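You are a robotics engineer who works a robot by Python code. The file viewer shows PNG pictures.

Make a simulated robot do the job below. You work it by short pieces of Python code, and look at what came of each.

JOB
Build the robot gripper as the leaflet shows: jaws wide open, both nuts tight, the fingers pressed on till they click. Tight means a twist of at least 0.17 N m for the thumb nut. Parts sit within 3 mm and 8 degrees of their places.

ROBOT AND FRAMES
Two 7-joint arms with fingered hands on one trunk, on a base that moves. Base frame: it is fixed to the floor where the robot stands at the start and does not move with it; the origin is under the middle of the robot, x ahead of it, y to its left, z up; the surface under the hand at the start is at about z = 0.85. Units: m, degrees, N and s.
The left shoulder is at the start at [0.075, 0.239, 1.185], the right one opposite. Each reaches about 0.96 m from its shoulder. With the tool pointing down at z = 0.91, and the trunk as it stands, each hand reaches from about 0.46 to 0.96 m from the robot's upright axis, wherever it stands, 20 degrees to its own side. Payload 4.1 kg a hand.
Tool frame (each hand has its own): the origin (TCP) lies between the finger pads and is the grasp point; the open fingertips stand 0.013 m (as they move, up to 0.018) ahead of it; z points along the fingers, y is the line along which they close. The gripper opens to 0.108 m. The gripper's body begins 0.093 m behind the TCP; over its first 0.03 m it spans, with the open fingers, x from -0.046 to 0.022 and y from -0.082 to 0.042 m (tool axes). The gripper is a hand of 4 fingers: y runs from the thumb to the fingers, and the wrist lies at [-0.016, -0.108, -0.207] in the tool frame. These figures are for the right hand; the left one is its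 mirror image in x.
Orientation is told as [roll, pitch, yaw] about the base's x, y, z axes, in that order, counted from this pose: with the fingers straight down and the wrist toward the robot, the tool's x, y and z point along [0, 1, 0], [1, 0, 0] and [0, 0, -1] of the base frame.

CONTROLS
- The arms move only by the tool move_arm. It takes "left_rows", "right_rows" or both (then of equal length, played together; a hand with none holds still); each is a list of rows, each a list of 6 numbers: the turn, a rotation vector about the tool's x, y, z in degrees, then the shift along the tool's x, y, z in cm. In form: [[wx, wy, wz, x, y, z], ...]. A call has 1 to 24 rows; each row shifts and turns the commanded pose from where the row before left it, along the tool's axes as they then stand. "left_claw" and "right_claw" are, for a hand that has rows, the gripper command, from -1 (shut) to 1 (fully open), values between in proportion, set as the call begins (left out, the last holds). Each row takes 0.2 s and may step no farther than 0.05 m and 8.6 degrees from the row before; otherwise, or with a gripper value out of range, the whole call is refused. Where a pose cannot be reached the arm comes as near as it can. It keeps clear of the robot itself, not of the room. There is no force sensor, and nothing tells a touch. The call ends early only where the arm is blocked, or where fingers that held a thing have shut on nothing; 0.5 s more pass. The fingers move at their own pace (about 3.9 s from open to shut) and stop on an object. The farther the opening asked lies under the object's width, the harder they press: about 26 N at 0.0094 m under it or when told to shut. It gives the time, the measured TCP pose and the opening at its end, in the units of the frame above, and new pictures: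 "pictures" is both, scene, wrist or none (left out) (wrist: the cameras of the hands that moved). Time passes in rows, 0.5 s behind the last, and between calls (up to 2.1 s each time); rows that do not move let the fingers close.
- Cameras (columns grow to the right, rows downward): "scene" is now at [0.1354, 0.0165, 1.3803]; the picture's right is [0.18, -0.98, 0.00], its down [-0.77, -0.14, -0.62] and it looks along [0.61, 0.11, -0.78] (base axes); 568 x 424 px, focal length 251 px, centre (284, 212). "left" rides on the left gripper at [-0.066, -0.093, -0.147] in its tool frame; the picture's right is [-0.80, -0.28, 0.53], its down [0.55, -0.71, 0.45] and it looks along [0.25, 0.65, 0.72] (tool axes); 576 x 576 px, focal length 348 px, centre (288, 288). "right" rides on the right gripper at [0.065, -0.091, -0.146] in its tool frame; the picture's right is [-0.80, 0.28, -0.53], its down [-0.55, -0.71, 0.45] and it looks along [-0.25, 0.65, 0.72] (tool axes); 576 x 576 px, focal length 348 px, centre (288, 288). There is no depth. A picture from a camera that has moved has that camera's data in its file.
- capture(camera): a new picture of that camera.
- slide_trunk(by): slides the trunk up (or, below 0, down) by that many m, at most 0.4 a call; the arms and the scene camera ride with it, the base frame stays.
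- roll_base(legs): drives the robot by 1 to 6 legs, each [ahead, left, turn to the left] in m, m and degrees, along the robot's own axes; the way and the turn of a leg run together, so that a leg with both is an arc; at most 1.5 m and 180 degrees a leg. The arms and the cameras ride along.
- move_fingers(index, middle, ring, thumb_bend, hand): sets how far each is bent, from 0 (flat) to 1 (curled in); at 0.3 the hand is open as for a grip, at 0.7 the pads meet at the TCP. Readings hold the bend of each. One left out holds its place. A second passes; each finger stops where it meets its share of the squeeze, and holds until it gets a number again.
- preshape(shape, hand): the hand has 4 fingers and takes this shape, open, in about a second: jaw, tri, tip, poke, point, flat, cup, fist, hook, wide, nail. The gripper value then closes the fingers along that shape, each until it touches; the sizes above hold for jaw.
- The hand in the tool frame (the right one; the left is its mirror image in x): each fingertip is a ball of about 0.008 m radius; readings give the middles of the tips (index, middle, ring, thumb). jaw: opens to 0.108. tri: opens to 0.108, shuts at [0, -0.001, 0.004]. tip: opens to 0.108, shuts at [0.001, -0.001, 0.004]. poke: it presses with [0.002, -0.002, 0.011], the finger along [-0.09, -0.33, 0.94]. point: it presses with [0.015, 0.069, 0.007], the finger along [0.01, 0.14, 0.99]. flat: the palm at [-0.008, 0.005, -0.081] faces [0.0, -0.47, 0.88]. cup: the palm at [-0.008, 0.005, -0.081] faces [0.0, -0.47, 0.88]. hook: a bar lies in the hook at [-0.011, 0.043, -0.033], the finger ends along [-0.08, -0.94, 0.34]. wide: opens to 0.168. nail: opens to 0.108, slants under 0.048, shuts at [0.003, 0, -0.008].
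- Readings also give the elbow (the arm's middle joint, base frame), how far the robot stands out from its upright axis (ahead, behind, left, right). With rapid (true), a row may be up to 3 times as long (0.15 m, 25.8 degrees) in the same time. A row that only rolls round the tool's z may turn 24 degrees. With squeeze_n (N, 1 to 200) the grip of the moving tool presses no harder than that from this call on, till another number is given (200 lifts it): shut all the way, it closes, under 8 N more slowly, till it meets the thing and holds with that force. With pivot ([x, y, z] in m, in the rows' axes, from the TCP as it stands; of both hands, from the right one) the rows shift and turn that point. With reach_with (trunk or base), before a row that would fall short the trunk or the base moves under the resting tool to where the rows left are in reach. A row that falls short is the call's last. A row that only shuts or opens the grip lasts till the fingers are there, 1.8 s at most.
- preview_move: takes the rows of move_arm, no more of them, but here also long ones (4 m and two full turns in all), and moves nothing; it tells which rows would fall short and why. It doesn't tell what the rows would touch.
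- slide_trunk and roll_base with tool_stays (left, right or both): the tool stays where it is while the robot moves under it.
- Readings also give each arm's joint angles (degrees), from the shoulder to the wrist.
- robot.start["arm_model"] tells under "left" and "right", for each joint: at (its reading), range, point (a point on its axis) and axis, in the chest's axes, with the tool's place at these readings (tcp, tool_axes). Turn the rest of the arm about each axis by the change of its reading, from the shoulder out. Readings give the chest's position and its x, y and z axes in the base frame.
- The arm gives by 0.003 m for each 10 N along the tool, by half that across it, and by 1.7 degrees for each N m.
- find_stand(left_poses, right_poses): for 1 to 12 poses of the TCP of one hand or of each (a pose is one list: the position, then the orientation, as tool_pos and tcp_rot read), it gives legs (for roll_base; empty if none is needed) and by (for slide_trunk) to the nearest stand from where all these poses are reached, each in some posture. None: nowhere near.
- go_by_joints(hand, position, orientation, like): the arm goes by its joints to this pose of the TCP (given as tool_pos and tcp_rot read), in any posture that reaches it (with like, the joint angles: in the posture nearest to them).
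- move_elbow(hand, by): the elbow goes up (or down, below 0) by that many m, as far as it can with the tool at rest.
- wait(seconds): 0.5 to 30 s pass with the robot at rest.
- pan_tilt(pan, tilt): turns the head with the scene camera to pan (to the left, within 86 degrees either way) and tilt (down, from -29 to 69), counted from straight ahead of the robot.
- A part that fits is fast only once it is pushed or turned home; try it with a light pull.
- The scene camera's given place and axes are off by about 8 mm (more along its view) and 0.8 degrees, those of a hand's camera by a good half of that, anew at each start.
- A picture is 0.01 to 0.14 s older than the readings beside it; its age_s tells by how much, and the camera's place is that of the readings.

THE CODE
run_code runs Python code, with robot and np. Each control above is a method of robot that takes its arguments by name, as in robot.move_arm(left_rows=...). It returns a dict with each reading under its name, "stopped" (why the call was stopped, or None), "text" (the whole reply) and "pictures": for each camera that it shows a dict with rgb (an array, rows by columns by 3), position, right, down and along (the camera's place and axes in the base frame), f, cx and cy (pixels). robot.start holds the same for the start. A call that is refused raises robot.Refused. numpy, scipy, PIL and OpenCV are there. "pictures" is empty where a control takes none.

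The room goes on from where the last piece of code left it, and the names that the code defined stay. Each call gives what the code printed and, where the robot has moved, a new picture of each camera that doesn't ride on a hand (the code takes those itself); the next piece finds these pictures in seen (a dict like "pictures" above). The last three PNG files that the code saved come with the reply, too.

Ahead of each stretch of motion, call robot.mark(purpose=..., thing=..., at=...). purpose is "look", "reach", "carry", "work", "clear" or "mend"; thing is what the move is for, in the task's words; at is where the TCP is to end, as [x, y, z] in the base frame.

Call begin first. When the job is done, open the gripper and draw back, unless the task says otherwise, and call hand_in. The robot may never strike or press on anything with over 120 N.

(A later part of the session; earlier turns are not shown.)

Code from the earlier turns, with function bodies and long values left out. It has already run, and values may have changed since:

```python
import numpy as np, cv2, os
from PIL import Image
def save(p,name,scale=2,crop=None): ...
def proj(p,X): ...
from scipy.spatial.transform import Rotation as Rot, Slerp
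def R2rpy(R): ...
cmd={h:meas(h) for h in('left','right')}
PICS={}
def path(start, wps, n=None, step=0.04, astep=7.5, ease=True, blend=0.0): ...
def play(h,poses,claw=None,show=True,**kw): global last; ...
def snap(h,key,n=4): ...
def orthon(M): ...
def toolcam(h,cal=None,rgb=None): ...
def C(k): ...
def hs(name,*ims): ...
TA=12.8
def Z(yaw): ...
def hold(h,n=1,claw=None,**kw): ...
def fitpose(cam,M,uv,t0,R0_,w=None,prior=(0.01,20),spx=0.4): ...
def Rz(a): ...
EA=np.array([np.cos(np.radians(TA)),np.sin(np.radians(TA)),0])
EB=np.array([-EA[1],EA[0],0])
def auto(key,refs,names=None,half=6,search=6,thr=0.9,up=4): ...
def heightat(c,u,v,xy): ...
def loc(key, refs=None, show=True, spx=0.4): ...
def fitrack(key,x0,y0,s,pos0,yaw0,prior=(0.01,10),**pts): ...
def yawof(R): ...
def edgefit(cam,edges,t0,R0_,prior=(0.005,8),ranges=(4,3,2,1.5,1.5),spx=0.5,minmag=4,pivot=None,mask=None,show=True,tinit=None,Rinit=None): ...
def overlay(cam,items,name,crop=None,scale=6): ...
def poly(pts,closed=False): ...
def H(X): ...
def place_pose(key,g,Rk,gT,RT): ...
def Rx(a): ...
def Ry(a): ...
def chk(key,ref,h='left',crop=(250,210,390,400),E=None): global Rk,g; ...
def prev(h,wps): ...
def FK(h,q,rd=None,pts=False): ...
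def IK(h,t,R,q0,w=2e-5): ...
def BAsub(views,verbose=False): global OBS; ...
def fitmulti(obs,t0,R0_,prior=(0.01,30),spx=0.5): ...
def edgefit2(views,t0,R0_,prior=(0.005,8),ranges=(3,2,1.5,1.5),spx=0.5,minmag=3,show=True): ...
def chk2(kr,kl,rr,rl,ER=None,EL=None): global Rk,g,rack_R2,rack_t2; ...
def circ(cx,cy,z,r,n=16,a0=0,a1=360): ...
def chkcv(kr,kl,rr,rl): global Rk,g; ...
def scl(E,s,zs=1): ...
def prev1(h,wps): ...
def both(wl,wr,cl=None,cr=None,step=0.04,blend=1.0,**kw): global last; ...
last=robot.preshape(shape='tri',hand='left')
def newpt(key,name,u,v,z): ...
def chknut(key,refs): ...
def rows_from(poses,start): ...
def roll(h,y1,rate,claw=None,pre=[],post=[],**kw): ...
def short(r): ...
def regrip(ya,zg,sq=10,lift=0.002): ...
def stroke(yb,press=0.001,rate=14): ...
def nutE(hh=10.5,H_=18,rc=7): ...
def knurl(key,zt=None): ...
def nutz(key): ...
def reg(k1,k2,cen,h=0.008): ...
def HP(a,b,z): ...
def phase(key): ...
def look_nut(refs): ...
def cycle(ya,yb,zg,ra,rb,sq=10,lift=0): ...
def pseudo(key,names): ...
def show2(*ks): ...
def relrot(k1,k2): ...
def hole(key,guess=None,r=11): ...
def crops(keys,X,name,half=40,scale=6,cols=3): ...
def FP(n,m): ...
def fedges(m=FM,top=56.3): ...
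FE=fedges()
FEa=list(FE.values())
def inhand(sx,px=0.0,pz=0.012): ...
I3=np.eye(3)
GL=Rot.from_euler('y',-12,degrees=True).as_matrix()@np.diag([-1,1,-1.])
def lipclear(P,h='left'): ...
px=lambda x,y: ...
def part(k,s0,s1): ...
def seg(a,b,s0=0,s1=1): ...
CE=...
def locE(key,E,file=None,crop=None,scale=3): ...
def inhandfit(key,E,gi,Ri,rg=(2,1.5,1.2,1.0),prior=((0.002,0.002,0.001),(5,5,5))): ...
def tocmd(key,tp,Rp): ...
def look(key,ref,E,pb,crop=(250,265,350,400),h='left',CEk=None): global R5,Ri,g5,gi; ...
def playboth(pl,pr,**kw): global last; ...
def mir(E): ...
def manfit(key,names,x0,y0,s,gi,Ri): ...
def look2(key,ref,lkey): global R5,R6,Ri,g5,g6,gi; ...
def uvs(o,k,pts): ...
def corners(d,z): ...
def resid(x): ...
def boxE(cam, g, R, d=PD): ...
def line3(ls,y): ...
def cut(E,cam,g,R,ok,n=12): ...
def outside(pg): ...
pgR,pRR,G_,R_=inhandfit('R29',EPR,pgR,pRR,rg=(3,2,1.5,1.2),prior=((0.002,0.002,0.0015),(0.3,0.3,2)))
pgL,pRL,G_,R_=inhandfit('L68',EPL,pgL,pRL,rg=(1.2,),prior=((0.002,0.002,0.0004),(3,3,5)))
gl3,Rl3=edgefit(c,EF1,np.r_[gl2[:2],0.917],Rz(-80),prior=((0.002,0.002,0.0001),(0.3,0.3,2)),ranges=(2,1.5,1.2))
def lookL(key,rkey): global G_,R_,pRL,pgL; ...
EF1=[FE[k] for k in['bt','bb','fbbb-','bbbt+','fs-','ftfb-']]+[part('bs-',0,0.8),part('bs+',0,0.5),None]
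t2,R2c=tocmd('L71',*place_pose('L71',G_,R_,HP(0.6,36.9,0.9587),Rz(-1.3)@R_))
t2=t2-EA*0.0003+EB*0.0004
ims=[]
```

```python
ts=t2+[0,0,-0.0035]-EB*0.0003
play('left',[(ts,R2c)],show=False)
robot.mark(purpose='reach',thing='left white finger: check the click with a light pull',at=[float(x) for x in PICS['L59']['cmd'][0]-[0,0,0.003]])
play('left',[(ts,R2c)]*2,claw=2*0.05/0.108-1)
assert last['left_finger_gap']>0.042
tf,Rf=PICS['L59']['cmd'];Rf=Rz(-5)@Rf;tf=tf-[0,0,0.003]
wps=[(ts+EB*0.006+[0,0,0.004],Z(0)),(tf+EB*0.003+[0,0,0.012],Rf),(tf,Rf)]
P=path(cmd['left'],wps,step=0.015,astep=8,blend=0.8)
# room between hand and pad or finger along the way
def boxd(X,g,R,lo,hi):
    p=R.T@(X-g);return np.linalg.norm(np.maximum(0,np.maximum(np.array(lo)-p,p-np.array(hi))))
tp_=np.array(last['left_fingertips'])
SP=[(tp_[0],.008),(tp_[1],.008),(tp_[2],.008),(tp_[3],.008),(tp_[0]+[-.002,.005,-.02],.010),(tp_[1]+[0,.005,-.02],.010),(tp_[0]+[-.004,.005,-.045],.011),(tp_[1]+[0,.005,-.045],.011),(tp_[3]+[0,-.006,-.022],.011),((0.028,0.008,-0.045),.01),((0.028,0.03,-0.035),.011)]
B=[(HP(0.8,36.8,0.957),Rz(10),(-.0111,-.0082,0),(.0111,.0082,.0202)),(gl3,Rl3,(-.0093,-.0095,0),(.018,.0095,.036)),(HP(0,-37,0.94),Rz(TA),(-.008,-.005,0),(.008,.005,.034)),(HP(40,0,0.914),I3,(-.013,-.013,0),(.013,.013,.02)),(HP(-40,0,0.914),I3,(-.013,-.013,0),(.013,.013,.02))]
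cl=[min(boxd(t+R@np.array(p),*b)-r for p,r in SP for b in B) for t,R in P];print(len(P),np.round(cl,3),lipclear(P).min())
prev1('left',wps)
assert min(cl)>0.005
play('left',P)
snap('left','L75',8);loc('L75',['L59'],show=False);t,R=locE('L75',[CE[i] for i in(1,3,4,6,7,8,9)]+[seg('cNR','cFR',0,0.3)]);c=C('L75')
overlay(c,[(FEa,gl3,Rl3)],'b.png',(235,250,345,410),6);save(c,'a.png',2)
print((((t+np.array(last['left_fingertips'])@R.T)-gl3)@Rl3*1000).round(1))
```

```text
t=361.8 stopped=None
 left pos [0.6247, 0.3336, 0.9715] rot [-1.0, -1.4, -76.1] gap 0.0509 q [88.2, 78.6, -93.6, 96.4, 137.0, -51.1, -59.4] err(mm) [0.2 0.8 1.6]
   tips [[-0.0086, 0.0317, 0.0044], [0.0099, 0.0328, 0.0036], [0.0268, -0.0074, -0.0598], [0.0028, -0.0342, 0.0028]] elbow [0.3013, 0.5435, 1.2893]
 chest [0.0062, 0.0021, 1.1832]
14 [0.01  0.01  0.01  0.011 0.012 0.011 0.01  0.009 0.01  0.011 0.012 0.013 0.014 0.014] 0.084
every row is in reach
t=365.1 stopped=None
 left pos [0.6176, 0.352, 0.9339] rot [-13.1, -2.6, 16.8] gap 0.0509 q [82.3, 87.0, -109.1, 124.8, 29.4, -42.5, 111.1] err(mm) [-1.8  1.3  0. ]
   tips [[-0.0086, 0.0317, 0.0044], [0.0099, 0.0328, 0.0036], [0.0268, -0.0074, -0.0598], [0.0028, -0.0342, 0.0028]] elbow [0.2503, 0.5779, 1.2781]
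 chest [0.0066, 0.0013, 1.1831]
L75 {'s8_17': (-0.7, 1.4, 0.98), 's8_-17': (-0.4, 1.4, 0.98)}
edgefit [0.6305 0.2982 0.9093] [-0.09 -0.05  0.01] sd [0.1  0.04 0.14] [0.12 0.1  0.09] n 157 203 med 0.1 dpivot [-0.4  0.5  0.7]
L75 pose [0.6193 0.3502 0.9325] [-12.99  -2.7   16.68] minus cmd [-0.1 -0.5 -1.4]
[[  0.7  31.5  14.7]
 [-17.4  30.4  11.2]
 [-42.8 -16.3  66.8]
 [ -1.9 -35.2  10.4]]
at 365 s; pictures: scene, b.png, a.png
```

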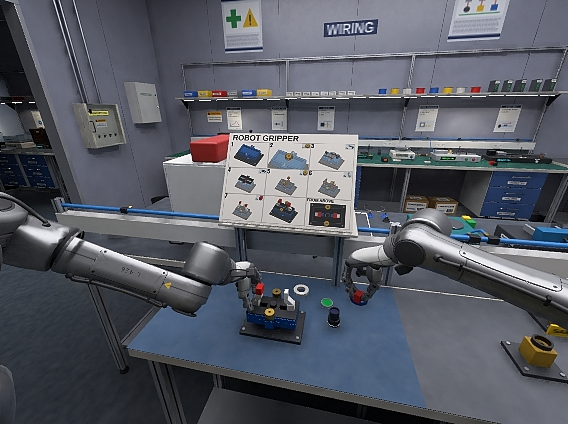

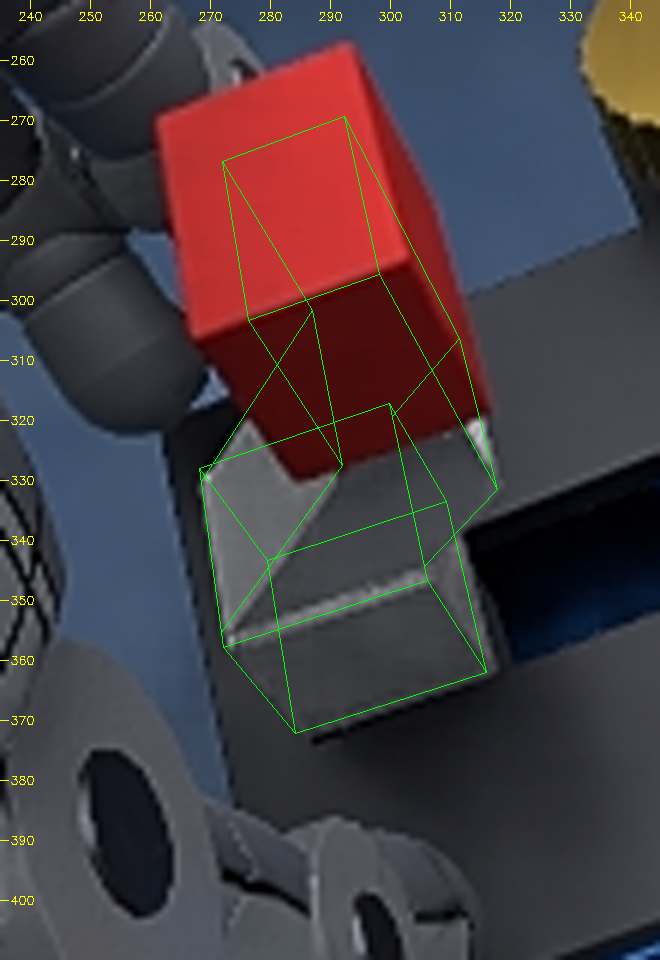

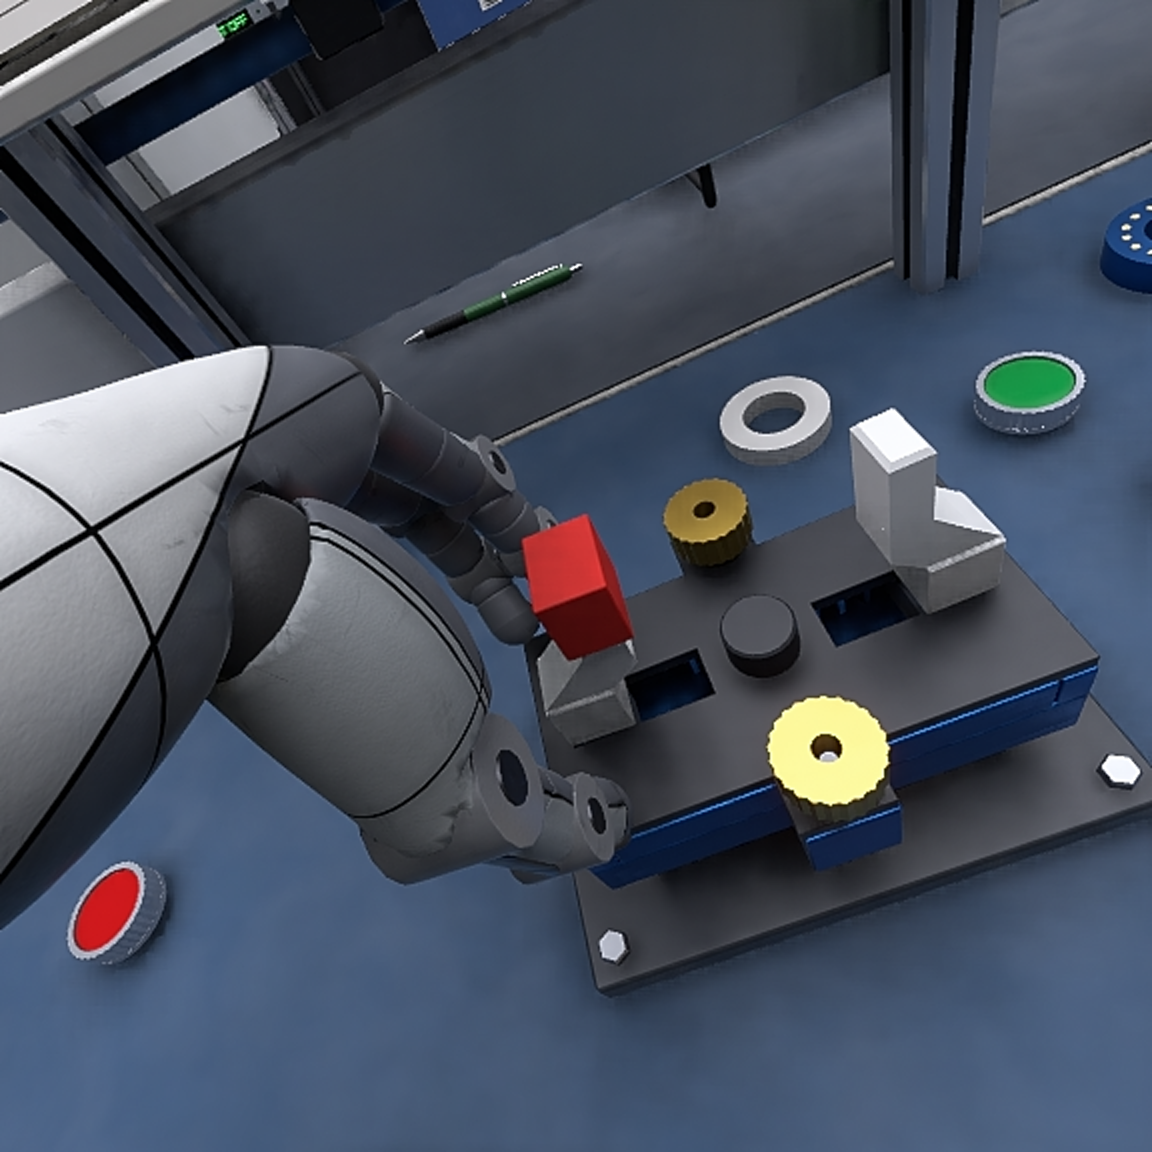

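```python
EK=[FE[k] for k in['bt','btft-','fbbb-','bbbt-','ftfb-','fs-']]+[part('bs-',0,0.9),part('bs+',0,0.35),part('fb',0.3,1)]
gk,Rk=edgefit(c,EK,gl3,Rz(-80.1),prior=((0.002,0.002,0.0001),(0.5,0.5,2)),ranges=(2,1.5,1.2));print('L finger',H(gk))
ERf=[FE[k] for k in['fu-','fu+','bu+','top+','top-','bc','fc','fk','bs+','btft+','fbbb+','bbbt+','ftfb+','bt']]
gr_,Rr_=edgefit(c,ERf,HP(0.5,-50,0.917),Rz(104),prior=((0.002,0.002,0.0001),(1,1,3)),ranges=(3,2,1.5,1.2));print('R finger',H(gr_),'tip',H(gr_+Rr_@[0.013,0,0.056]))
Epd=list(boxE(c,HP(0.8,36.8,0.957),Rz(10)).values())
gpd,Rpd=edgefit(c,Epd,HP(0.8,36.8,0.957),Rz(10),prior=((0.002,0.002,0.001),(3,3,3)),ranges=(3,2,1.5,1.2));print('pad',H(gpd))
overlay(c,[(EK,gk,Rk),(ERf,gr_,Rr_),(Epd,gpd,Rpd)],'a.png',(250,195,510,385),5)
RGk=Rz(-79)@GL
tq,Rq=tocmd('L75',gk+[0,0,0.0125]-RGk@[0,-0.0015,0.004],RGk);print(tq-cmd['left'][0],R2rpy(Rq))
assert np.linalg.norm(tq-cmd['left'][0])<0.008
robot.mark(purpose='work',thing='left white finger: check the click with a light pull',at=[float(x) for x in tq])
play('left',[(tq,Rq)]*5+[(tq+[0,0,0.0013],Rq),(tq+[0,0,0.0027],Rq)],claw=-1,squeeze_n=12)
snap('left','L76',8);pseudo('L75',['boltNL','boltNR','cNL','cNR','nutN','nutF','s8_17','s-7_17','s8_-17','s-7_-17']);loc('L76',['L75'],show=False);CE75=[CE[i] for i in(1,3,4,6,7,8,9)]+[seg('cNR','cFR',0,0.3)];t,R=locE('L76',CE75);c=C('L76')
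snap('right','R37',8);loc('R37',['R30'],show=False)
ims=[]
for k in ['R36','R37']:
    c2=C(k);ims.append(overlay(c2,[([FE[k] for k in ['fb','fk']],gl3+[0,0,0.0015],Rl3),(poly([(-11,-8,0),(11,-8,0)]),HP(1,36.5,0.957),Rz(10))],'c.png',(185,70,260,145),8))
hs('c.png',*ims)
overlay(c,[(EK,gk,Rk),(Epd,gpd,Rpd)],'b.png',(235,250,345,410),6);
```

```text
edgefit [0.6206 0.3455 0.9171] [ -0.12  -0.22 -79.8 ] sd [0.1 0.1 0.1] [0.28 0.26 0.37] n 119 122 med 0.26 dpivot [-0.5 -0.7  0. ]
L finger [ 0.7 48.9  8.5]
edgefit [0.6414 0.249  0.9171] [ -0.2    0.05 103.59] sd [0.08 0.06 0.09] [0.07 0.1  0.15] n 260 269 med 0.19 dpivot [-0.9  0.1  0.1]
R finger [ -0.4 -49.7   8.5] tip [ -0.8 -36.7  64.5]
edgefit [0.6236 0.3333 0.9557] [ 0.08 -0.18 10.27] sd [0.19 0.08 0.22] [0.17 0.2  0.17] n 184 185 med 0.11 dpivot [ 0.2 -0.4 -1.3]
pad [ 0.9 36.4 47.1]
[ 0.0027 -0.0036  0.001 ] [-12.2685   0.3763  10.9985]
t=367.0 stopped=None
 left pos [0.6221, 0.3471, 0.9379] rot [-11.9, 0.1, 11.0] gap 0.0165 q [86.2, 86.4, -110.8, 123.0, 38.2, -38.4, 100.3] err(mm) [ 0.  -0.   0.3]
   tips [[-0.0089, 0.0138, 0.0039], [0.0102, 0.013, 0.0046], [0.0268, -0.0074, -0.0598], [0.0015, -0.0211, 0.0037]] elbow [0.2543, 0.5725, 1.2845]
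 chest [0.0066, 0.0015, 1.1832]
L76 {'boltNL': (-1.8, 1.9, 0.97), 'boltNR': (-0.4, 1.4, 0.97), 'cNR': (-0.8, 1.0, 0.94), 'nutN': (-2.2, 1.4, 0.93), 'nutF': (-1.6, 0.7, 0.98), 's8_17': (-1.7, 1.1, 0.99), 's-7_17': (-1.5, 1.3, 0.98), 's8_-17': (-1.2, 0.9, 0.99)}
edgefit [0.6303 0.2977 0.9092] [ 0.06  0.   -0.04] sd [0.08 0.04 0.12] [0.12 0.11 0.09] n 170 198 med 0.11 dpivot [-0.5  0.1  0.7]
L76 pose [0.623  0.3464 0.9364] [-11.93   0.05  10.85] minus cmd [ 1.  -0.7 -1.2]
R37 {'boltNL': (0.8, 1.5, 0.99), 'boltNR': (1.0, 1.2, 0.99), 'boltFR': (0.5, 0.8, 0.99), 'cNL': (0.8, 1.8, 0.99), 'cFR': (0.4, 1.3, 0.96), 'cNR': (1.1, 1.4, 0.93), 'nutN': (0.5, 1.6, 0.97)}
at 367 s; pictures: scene, a.png, c.png, b.png
```

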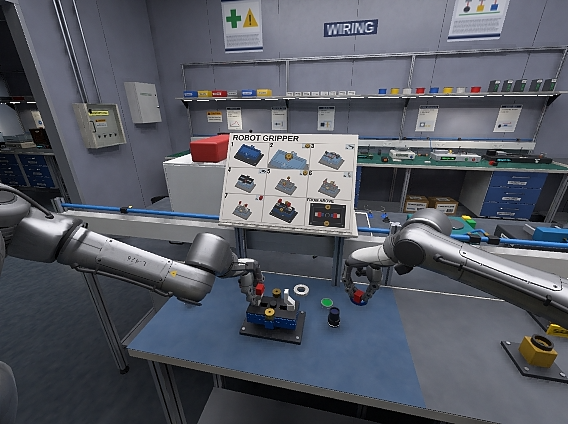

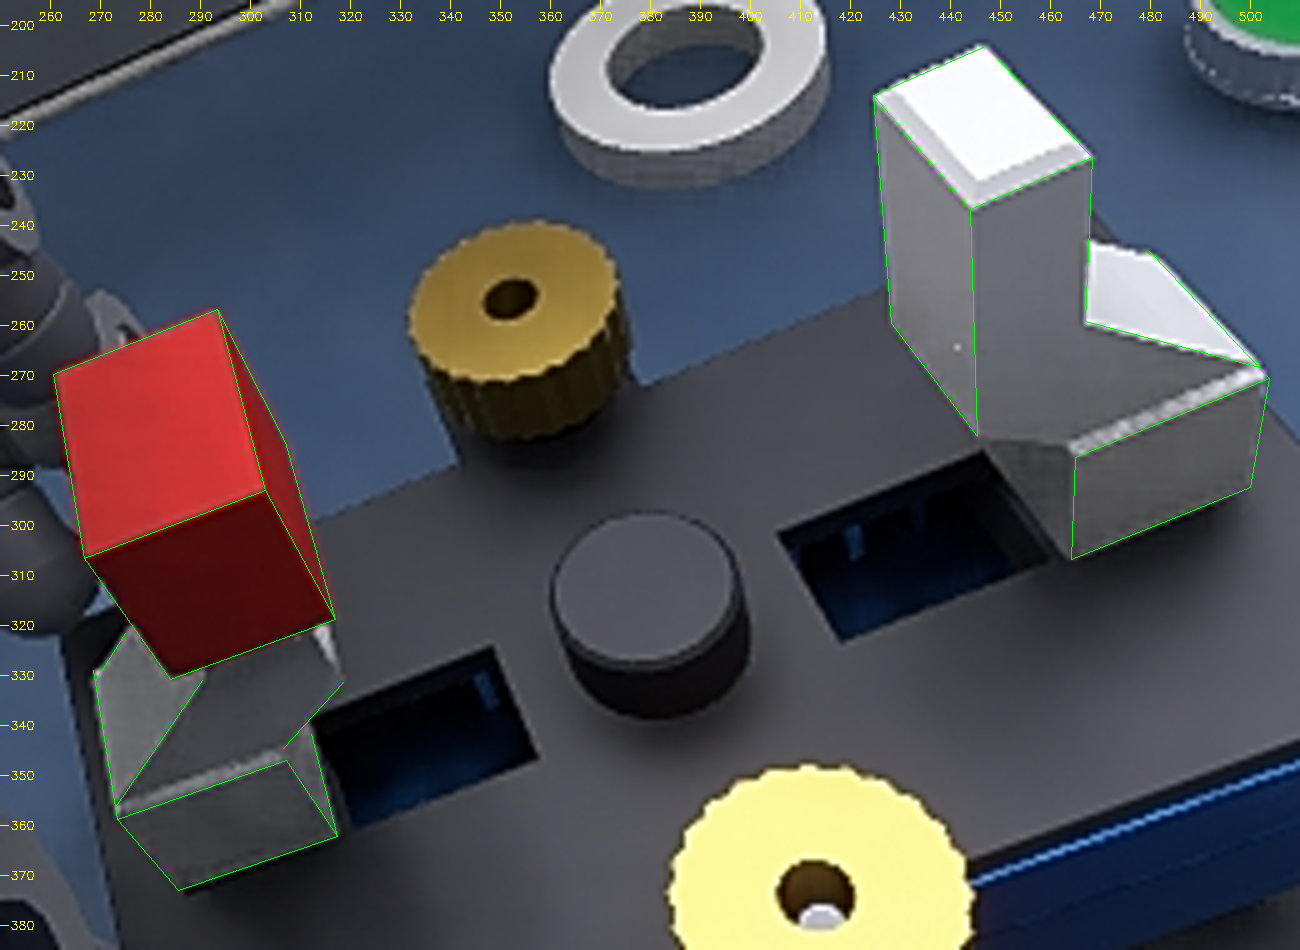

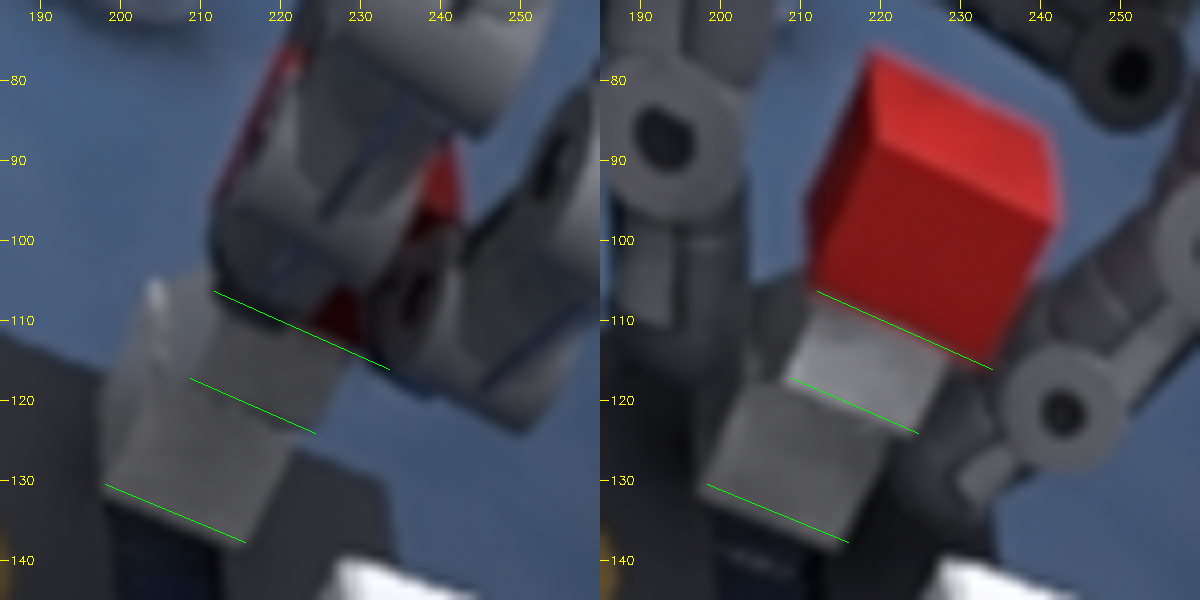

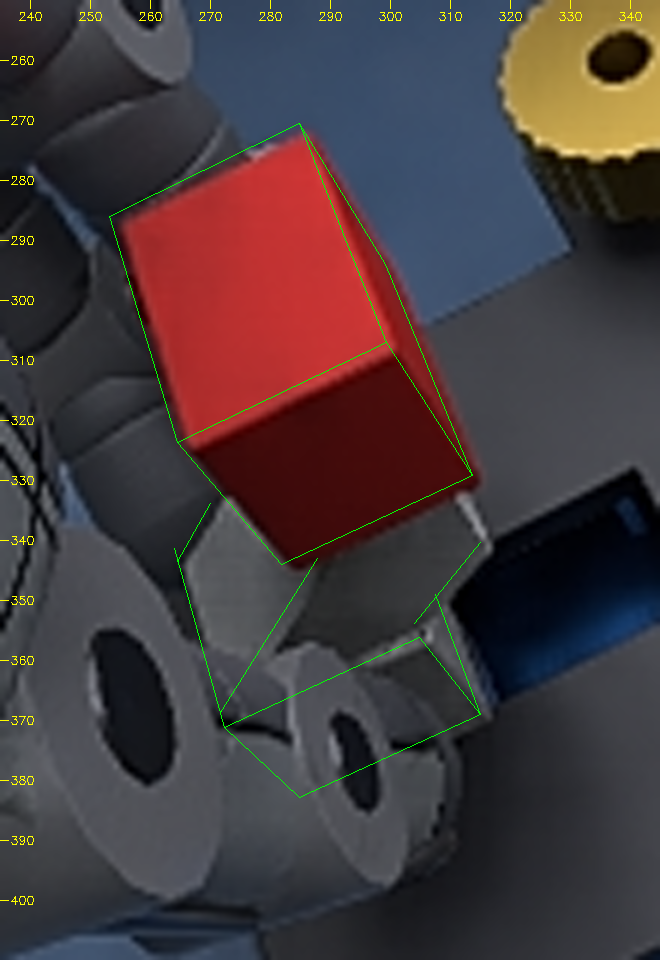

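```python
def chk(lk,rk):
    snap('left',lk,8);loc(lk,['L75'],show=False);t,R=locE(lk,CE75);c=C(lk)
    snap('right',rk,8);loc(rk,['R30'],show=False);c2=C(rk)
    E1=list(boxE(c,gpd,Rpd).values());E2_=list(boxE(c2,gpd,Rpd).values())
    g,Rr=edgefit2([(c,E1),(c2,E2_)],gpd+[0,0,0.0005],Rpd,ranges=(4,3,2,1.5,1.2));print('pad',H(g),g[2].round(4),np.degrees([Rr[:,2]@EA,Rr[:,2]@EB]).round(1))
    a=overlay(c,[(E1,g,Rr)],'b.png',(235,250,345,410),5);b=overlay(c2,[(E2_,g,Rr),([FE[k] for k in ['fb','fk']],gl3+[0,0,0.0015],Rl3)],'b.png',(185,65,260,145),10);return np.hstack([a,b])
Image.fromarray(chk('L77','R38')).save('a.png')
tq2=tq+[0,0,0.0027]+EB*0.0012
play('left',[(tq2,Rq),(tq2+[0,0,0.0013],Rq),(tq2+[0,0,0.0027],Rq)])
Image.fromarray(chk('L78','R39')).save('b.png')
```

```text
L77 {'boltNL': (-1.8, 1.9, 0.97), 'boltNR': (-0.4, 1.4, 0.97), 'cNR': (-0.8, 1.0, 0.94), 'nutN': (-2.2, 1.4, 0.93), 'nutF': (-1.6, 0.7, 0.98), 's8_17': (-1.7, 1.1, 0.99), 's-7_17': (-1.5, 1.3, 0.98), 's8_-17': (-1.2, 0.9, 0.99)}
edgefit [0.6303 0.2977 0.9092] [ 0.06  0.01 -0.04] sd [0.08 0.04 0.12] [0.12 0.11 0.09] n 171 198 med 0.11 dpivot [-0.5  0.1  0.7]
L77 pose [0.623  0.3464 0.9364] [-11.94   0.04  10.85] minus cmd [ 1.  -0.7 -1.2]
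R38 {'boltNL': (0.8, 1.5, 0.99), 'boltNR': (1.0, 1.2, 0.99), 'boltFR': (0.5, 0.8, 0.99), 'cNL': (0.8, 1.8, 0.99), 'cFR': (0.4, 1.3, 0.96), 'cNR': (1.1, 1.4, 0.93), 'nutN': (0.5, 1.6, 0.97)}
edgefit [0.6218 0.3322 0.957 ] [ 0.18 -0.31 11.04] sd [0.09 0.05 0.09] [0.19 0.2  0.2 ] n [(179, 182), (72, 90)] med 0.29
pad [-1.1 35.7 48.4] 0.957 [-0.3 -0.2]
t=368.1 stopped=None
 left pos [0.6217, 0.3501, 0.9395] rot [-11.9, 0.1, 11.0] gap 0.0131 q [86.3, 86.6, -110.8, 123.1, 38.6, -38.4, 100.0] err(mm) [-0.1  1.8 -0.8]
   tips [[-0.01, 0.0132, 0.0044], [0.0091, 0.0133, 0.0041], [0.0271, -0.0065, -0.0688], [0.0003, -0.0175, 0.0031]] elbow [0.2523, 0.5723, 1.2857]
 chest [0.0057, 0.0025, 1.184]
L78 {'boltNL': (-1.9, 0.4, 0.97), 'boltNR': (-0.8, -0.5, 0.96), 'cNR': (-1.3, -1.4, 0.92), 'nutN': (-2.5, -1.0, 0.92), 'nutF': (-2.0, -0.9, 0.98), 's8_17': (-2.0, -0.5, 0.99), 's-7_17': (-1.9, -0.4, 0.96), 's8_-17': (-1.7, -0.8, 0.99)}
edgefit [0.6299 0.2979 0.9101] [ 0.1 -0.  -0. ] sd [0.08 0.04 0.12] [0.12 0.11 0.09] n 165 197 med 0.12 dpivot [-0.9  0.2  1.5]
L78 pose [0.6237 0.3474 0.9369] [-11.92   0.15  10.96] minus cmd [ 1.9 -1.  -3.4]
R39 {'boltNL': (0.9, 1.5, 0.99), 'boltNR': (1.1, 1.0, 0.99), 'boltFR': (0.6, 0.7, 0.99), 'cNL': (0.9, 1.8, 0.99), 'cFR': (0.3, 1.1, 0.97), 'cNR': (1.3, 1.4, 0.93), 'nutN': (0.8, 1.7, 0.97)}
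edgefit [0.6228 0.3326 0.9576] [ 0.64 -0.48 10.64] sd [0.09 0.05 0.09] [0.18 0.2  0.19] n [(175, 182), (72, 90)] med 0.25
pad [-0.  35.9 49. ] 0.9576 [-0.5 -0.6]
at 368 s; pictures: scene, a.png, b.png
```

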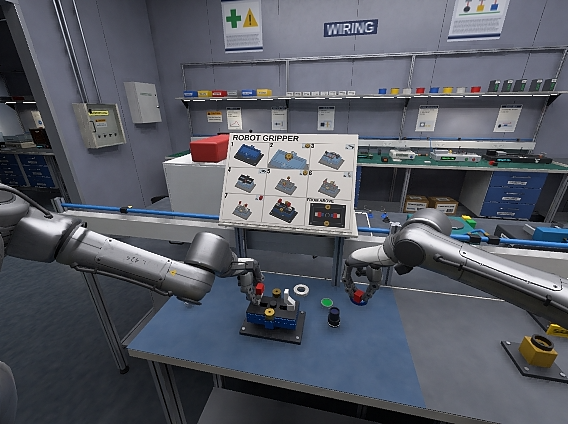

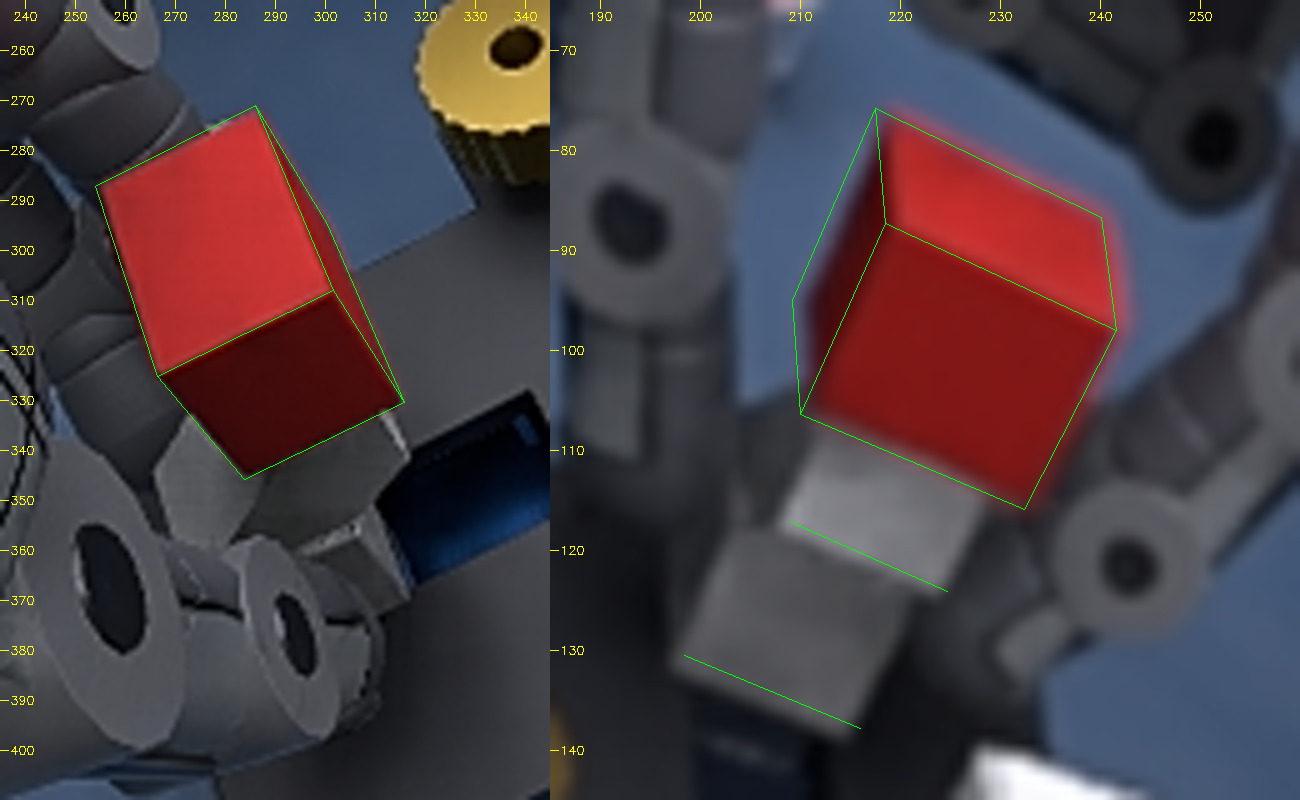

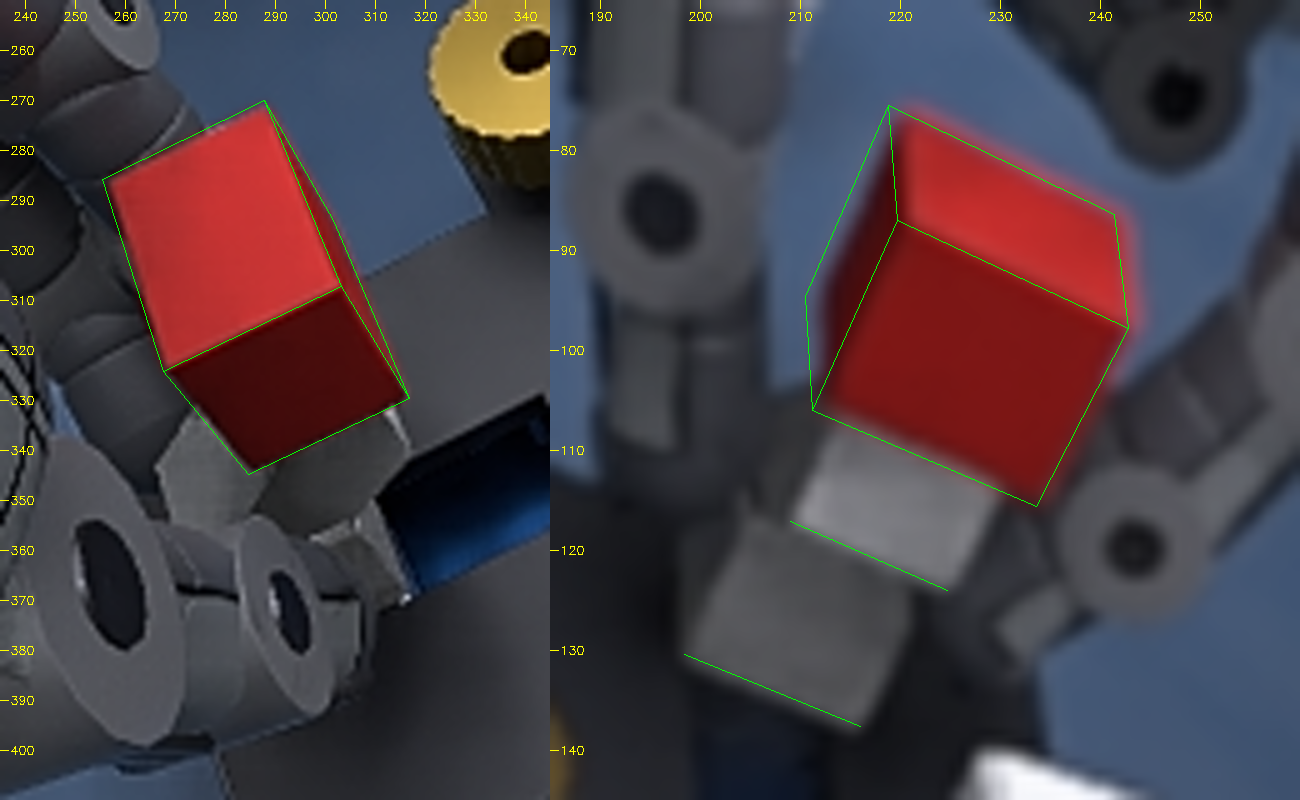

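```python
tq3=tq2+EB*0.002+[0,0,0.0003]-EA*0.0003
robot.mark(purpose='work',thing='jaws wide open',at=[float(x) for x in tq3])
play('left',[(tq2+[0,0,0.0008]+EB*0.0005,Rq),(tq3,Rz(1)@Rq)])
Image.fromarray(chk('L79','R40')).save('b.png')
c=C('L79');gr_,Rr_=edgefit(c,ERf,HP(0.5,-50,0.917),Rz(104),prior=((0.002,0.002,0.0001),(1,1,3)),ranges=(3,2,1.5,1.2));print('R finger',H(gr_),'tip',H(gr_+Rr_@[0.013,0,0.056]))
```

```text
t=369.0 stopped=None
 left pos [0.6218, 0.3495, 0.9385] rot [-11.9, 0.1, 11.9] gap 0.0137 q [85.8, 86.7, -110.5, 123.1, 38.1, -38.9, 101.1] err(mm) [ 0.7 -0.7  0.6]
   tips [[-0.01, 0.0132, 0.0044], [0.0091, 0.0133, 0.0041], [0.0271, -0.0045, -0.0704], [0.0003, -0.0175, 0.0031]] elbow [0.2515, 0.572, 1.2856]
 chest [0.0058, 0.0016, 1.184]
L79 {'boltNL': (-2.3, 2.1, 0.96), 'boltNR': (-2.0, 0.9, 0.98), 'cNR': (-3.0, 0.6, 0.93), 'nutN': (-3.7, 1.1, 0.91), 'nutF': (-3.0, 1.1, 0.98), 's8_17': (-2.9, 1.3, 0.99), 's-7_17': (-2.7, 1.5, 0.97), 's8_-17': (-2.8, 1.1, 0.99)}
edgefit [0.6299 0.2979 0.9099] [ 0.06 -0.09  0.06] sd [0.08 0.04 0.12] [0.12 0.11 0.09] n 166 198 med 0.12 dpivot [-0.9  0.2  1.3]
L79 pose [0.6234 0.3486 0.9361] [-12.08   0.21  11.82] minus cmd [ 2.3 -1.6 -1.8]
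R40 {'boltNL': (0.9, 1.5, 0.98), 'boltNR': (0.9, 1.3, 0.99), 'boltFR': (0.5, 0.8, 1.0), 'cNL': (0.8, 1.9, 0.99), 'cFR': (0.5, 1.2, 0.98), 'cNR': (1.1, 1.4, 0.97), 'nutN': (0.7, 1.7, 0.97)}
edgefit [0.6241 0.3341 0.9554] [-0.35  0.5  10.55] sd [0.1  0.06 0.14] [0.18 0.19 0.17] n [(181, 183), (38, 90)] med 0.18
pad [ 1.6 37.  46.8] 0.9554 [0.5 0.3]
edgefit [0.6418 0.2487 0.917 ] [ -0.23   0.36 103.02] sd [0.08 0.06 0.09] [0.07 0.1  0.16] n 247 257 med 0.11 dpivot [-0.6 -0.3 -0. ]
R finger [ -0.1 -50.2   8.4] tip [ -0.4 -36.8  64.3]
at 369 s; pictures: scene, b.png
```

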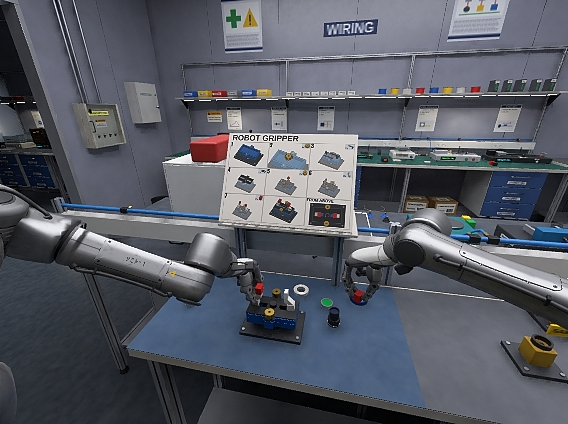

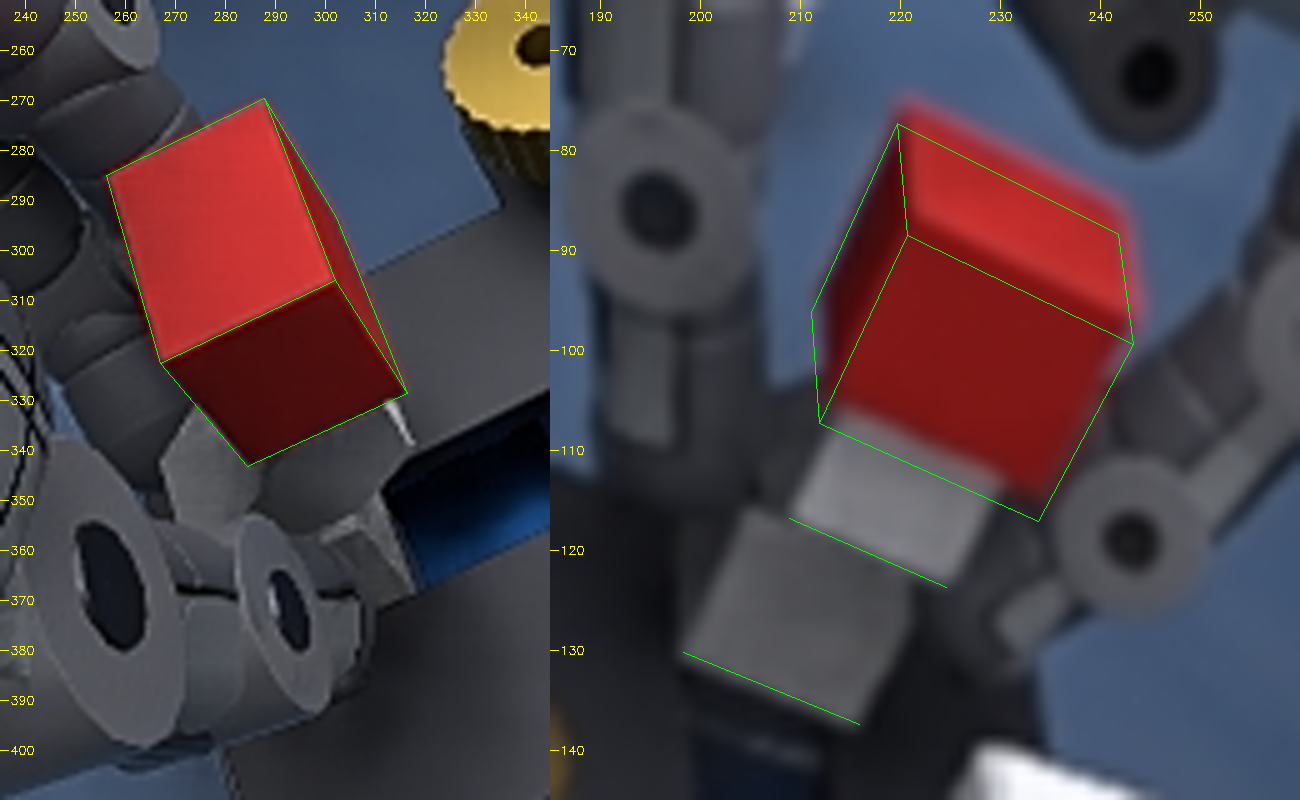

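```python
okR=outside([(262,400),(265,374),(272,367),(285,363),(296,366),(306,364),(314,352),(330,345),(330,400)])
tc=toolcam('right',rgb=PICS['R40']['rgb'])
pgR=np.array([0,-0.0012,0.0165])
EPR=cut(boxE(tc,pgR,pRR).values(),tc,pgR,pRR,okR)
pgR,pRR,G_,R_=inhandfit('R40',EPR,pgR,pRR,rg=(4,3,2,1.5,1.2),prior=((0.002,0.002,0.0005),(3,3,5)))
overlay(tc,[(EPR,pgR,pRR)],'a.png',(240,310,330,400),7)
tp,Rp=place_pose('R40',G_,R_,HP(-0.3,-36.8,0.981),Rz(193.2));print(tp,R2rpy(Rp))
assert abs(R2rpy(Rp)[2]-103)<9 and np.abs(R2rpy(Rp)[:2]).max()<6
parkL2=np.array([0.575,0.48,0.965])
robot.mark(purpose='clear',thing='left white finger',at=[float(x) for x in parkL2])
tl,Rl_=cmd['left']
play('left',[(tl-[0,0,0.0006],Rl_)]*3,claw=2*0.042/0.108-1)
assert last['left_finger_gap']>0.03
robot.mark(purpose='carry',thing='right red pad',at=[float(x) for x in tp-[0,0,0.025]])
wl=[(tl+EB*0.04+[0,0,0.018],Rl_),(parkL2,Z(-55))]
wr=[(tp-EB*0.03+EA*0.002+[0,0,0.012],Slerp([0,1],Rot.from_matrix([cmd['right'][1],Rp]))(0.9).as_matrix()),(tp,Rp)]
pl=path(cmd['left'],wl,14,step=0.018,blend=0.5);pr=[cmd['right']]*3+path(cmd['right'],wr,11,step=0.02,blend=1.0)
print(lipclear(pl).min(),lipclear(pr,'right').min())
playboth(pl,pr,left_claw=1.0)
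snap('left','L80',8);snap('right','R41',8)
loc('L80',['L60','L68']);loc('R41',['R30','R24','L68'])
hs('c.png',PICS['L80']['rgb'],PICS['R41']['rgb'])
pgR,pRR,G_,R_=inhandfit('R41',EPR,pgR,pRR,rg=(3,2,1.5,1.2),prior=((0.002,0.002,0.0004),(3,3,5)))
a=overlay(C('R41'),[(EPR,G_,R_),(FEa,gr_,Rr_)],'b.png',(195,320,325,450),6)
c=C('L80');u,v=proj(c,G_).astype(int)
b=overlay(c,[(list(boxE(c,G_,R_).values()),G_,R_),(FEa,gr_,Rr_)],'b.png',(u-36,v-36,u+42,v+42),10);hs('b.png',a,b)
```

```text
edgefit [ 0.0001 -0.0006  0.0165] [-179.46   -0.99    2.15] sd [0.19 0.37 0.46] [0.67 0.29 0.38] n 78 81 med 0.18 dpivot [0.1 0.6 0. ]
part [  -0.9 -221.2] z 0.9789 tilt to a,b [-0.5  1.1] yaw 159.6
[0.6389 0.2622 0.9975] [  0.9664  -0.5736 105.3469]
t=371.3 stopped=None
 left pos [0.6213, 0.3521, 0.9384] rot [-11.8, 0.1, 12.0] gap 0.0403 q [85.8, 86.7, -110.5, 123.1, 38.1, -38.9, 101.0] err(mm) [0.2 1.9 1.1]
   tips [[-0.01, 0.0278, 0.0034], [0.0086, 0.0272, 0.0036], [0.0271, -0.0082, -0.0596], [0.0019, -0.0297, 0.0025]] elbow [0.2515, 0.572, 1.2856]
 chest [0.0056, 0.0021, 1.184]
0.097 0.072
t=375.5 stopped=None
 left pos [0.5751, 0.4809, 0.9668] rot [0.2, -0.3, -55.1] gap 0.1043 q [88.5, 94.9, -101.0, 99.7, 135.1, -44.8, -54.4] err(mm) [0.1 0.9 1.8]
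   tips [[-0.0087, 0.0607, 0.0031], [0.0089, 0.0621, 0.0052], [0.0271, -0.0082, -0.0596], [0.0067, -0.0609, 0.0025]] elbow [0.2028, 0.587, 1.3052]
 right pos [0.6394, 0.2643, 0.9966] rot [0.8, -0.2, 105.2] gap 0.0127 q [91.2, 0.0, -56.5, 47.6, 101.4, -72.3, -44.4] err(mm) [ 0.5  2.1 -0.9]
   tips [[0.0086, 0.0137, 0.0042], [-0.0101, 0.0129, 0.0042], [-0.027, -0.0048, -0.0703], [0.0001, -0.0143, 0.0033]] elbow [0.4485, -0.0937, 1.1867]
 chest [0.0051, 0.0037, 1.1842]
L80 {'boltNL': (-0.3, -0.8, 0.96), 'cNR': (0.0, -1.3, 0.93), 'nutN': (-0.3, -0.8, 0.98), 'boltNR': (-0.7, -0.8, 0.9), 'boltFL': (-0.2, -0.2, 0.93)}
L80 pose [0.5763 0.4802 0.966 ] [  0.12  -0.26 -55.18] minus cmd [1.3 0.2 1. ] n 5 max 0.6
R41 {'boltNR': (-1.1, -1.3, 0.94), 'boltFR': (-0.5, -1.8, 0.98), 'cNL': (-0.9, -1.2, 0.95), 'nutN': (-1.3, -1.0, 0.98)}
R41 pose [0.6396 0.2629 0.9993] [  0.76  -0.08 105.13] minus cmd [0.7 0.7 1.8] n 4 max 0.6
edgefit [ 0.0002 -0.0009  0.0164] [-178.7    -0.37    2.34] sd [0.16 0.29 0.37] [0.61 0.3  0.39] n 77 80 med 0.18 dpivot [ 0.1 -0.2 -0.1]
part [  0.5 -36.7] z 0.9829 tilt to a,b [0.4 1.3] yaw -167.2
at 375 s; pictures: scene, a.png, c.png, b.png
```

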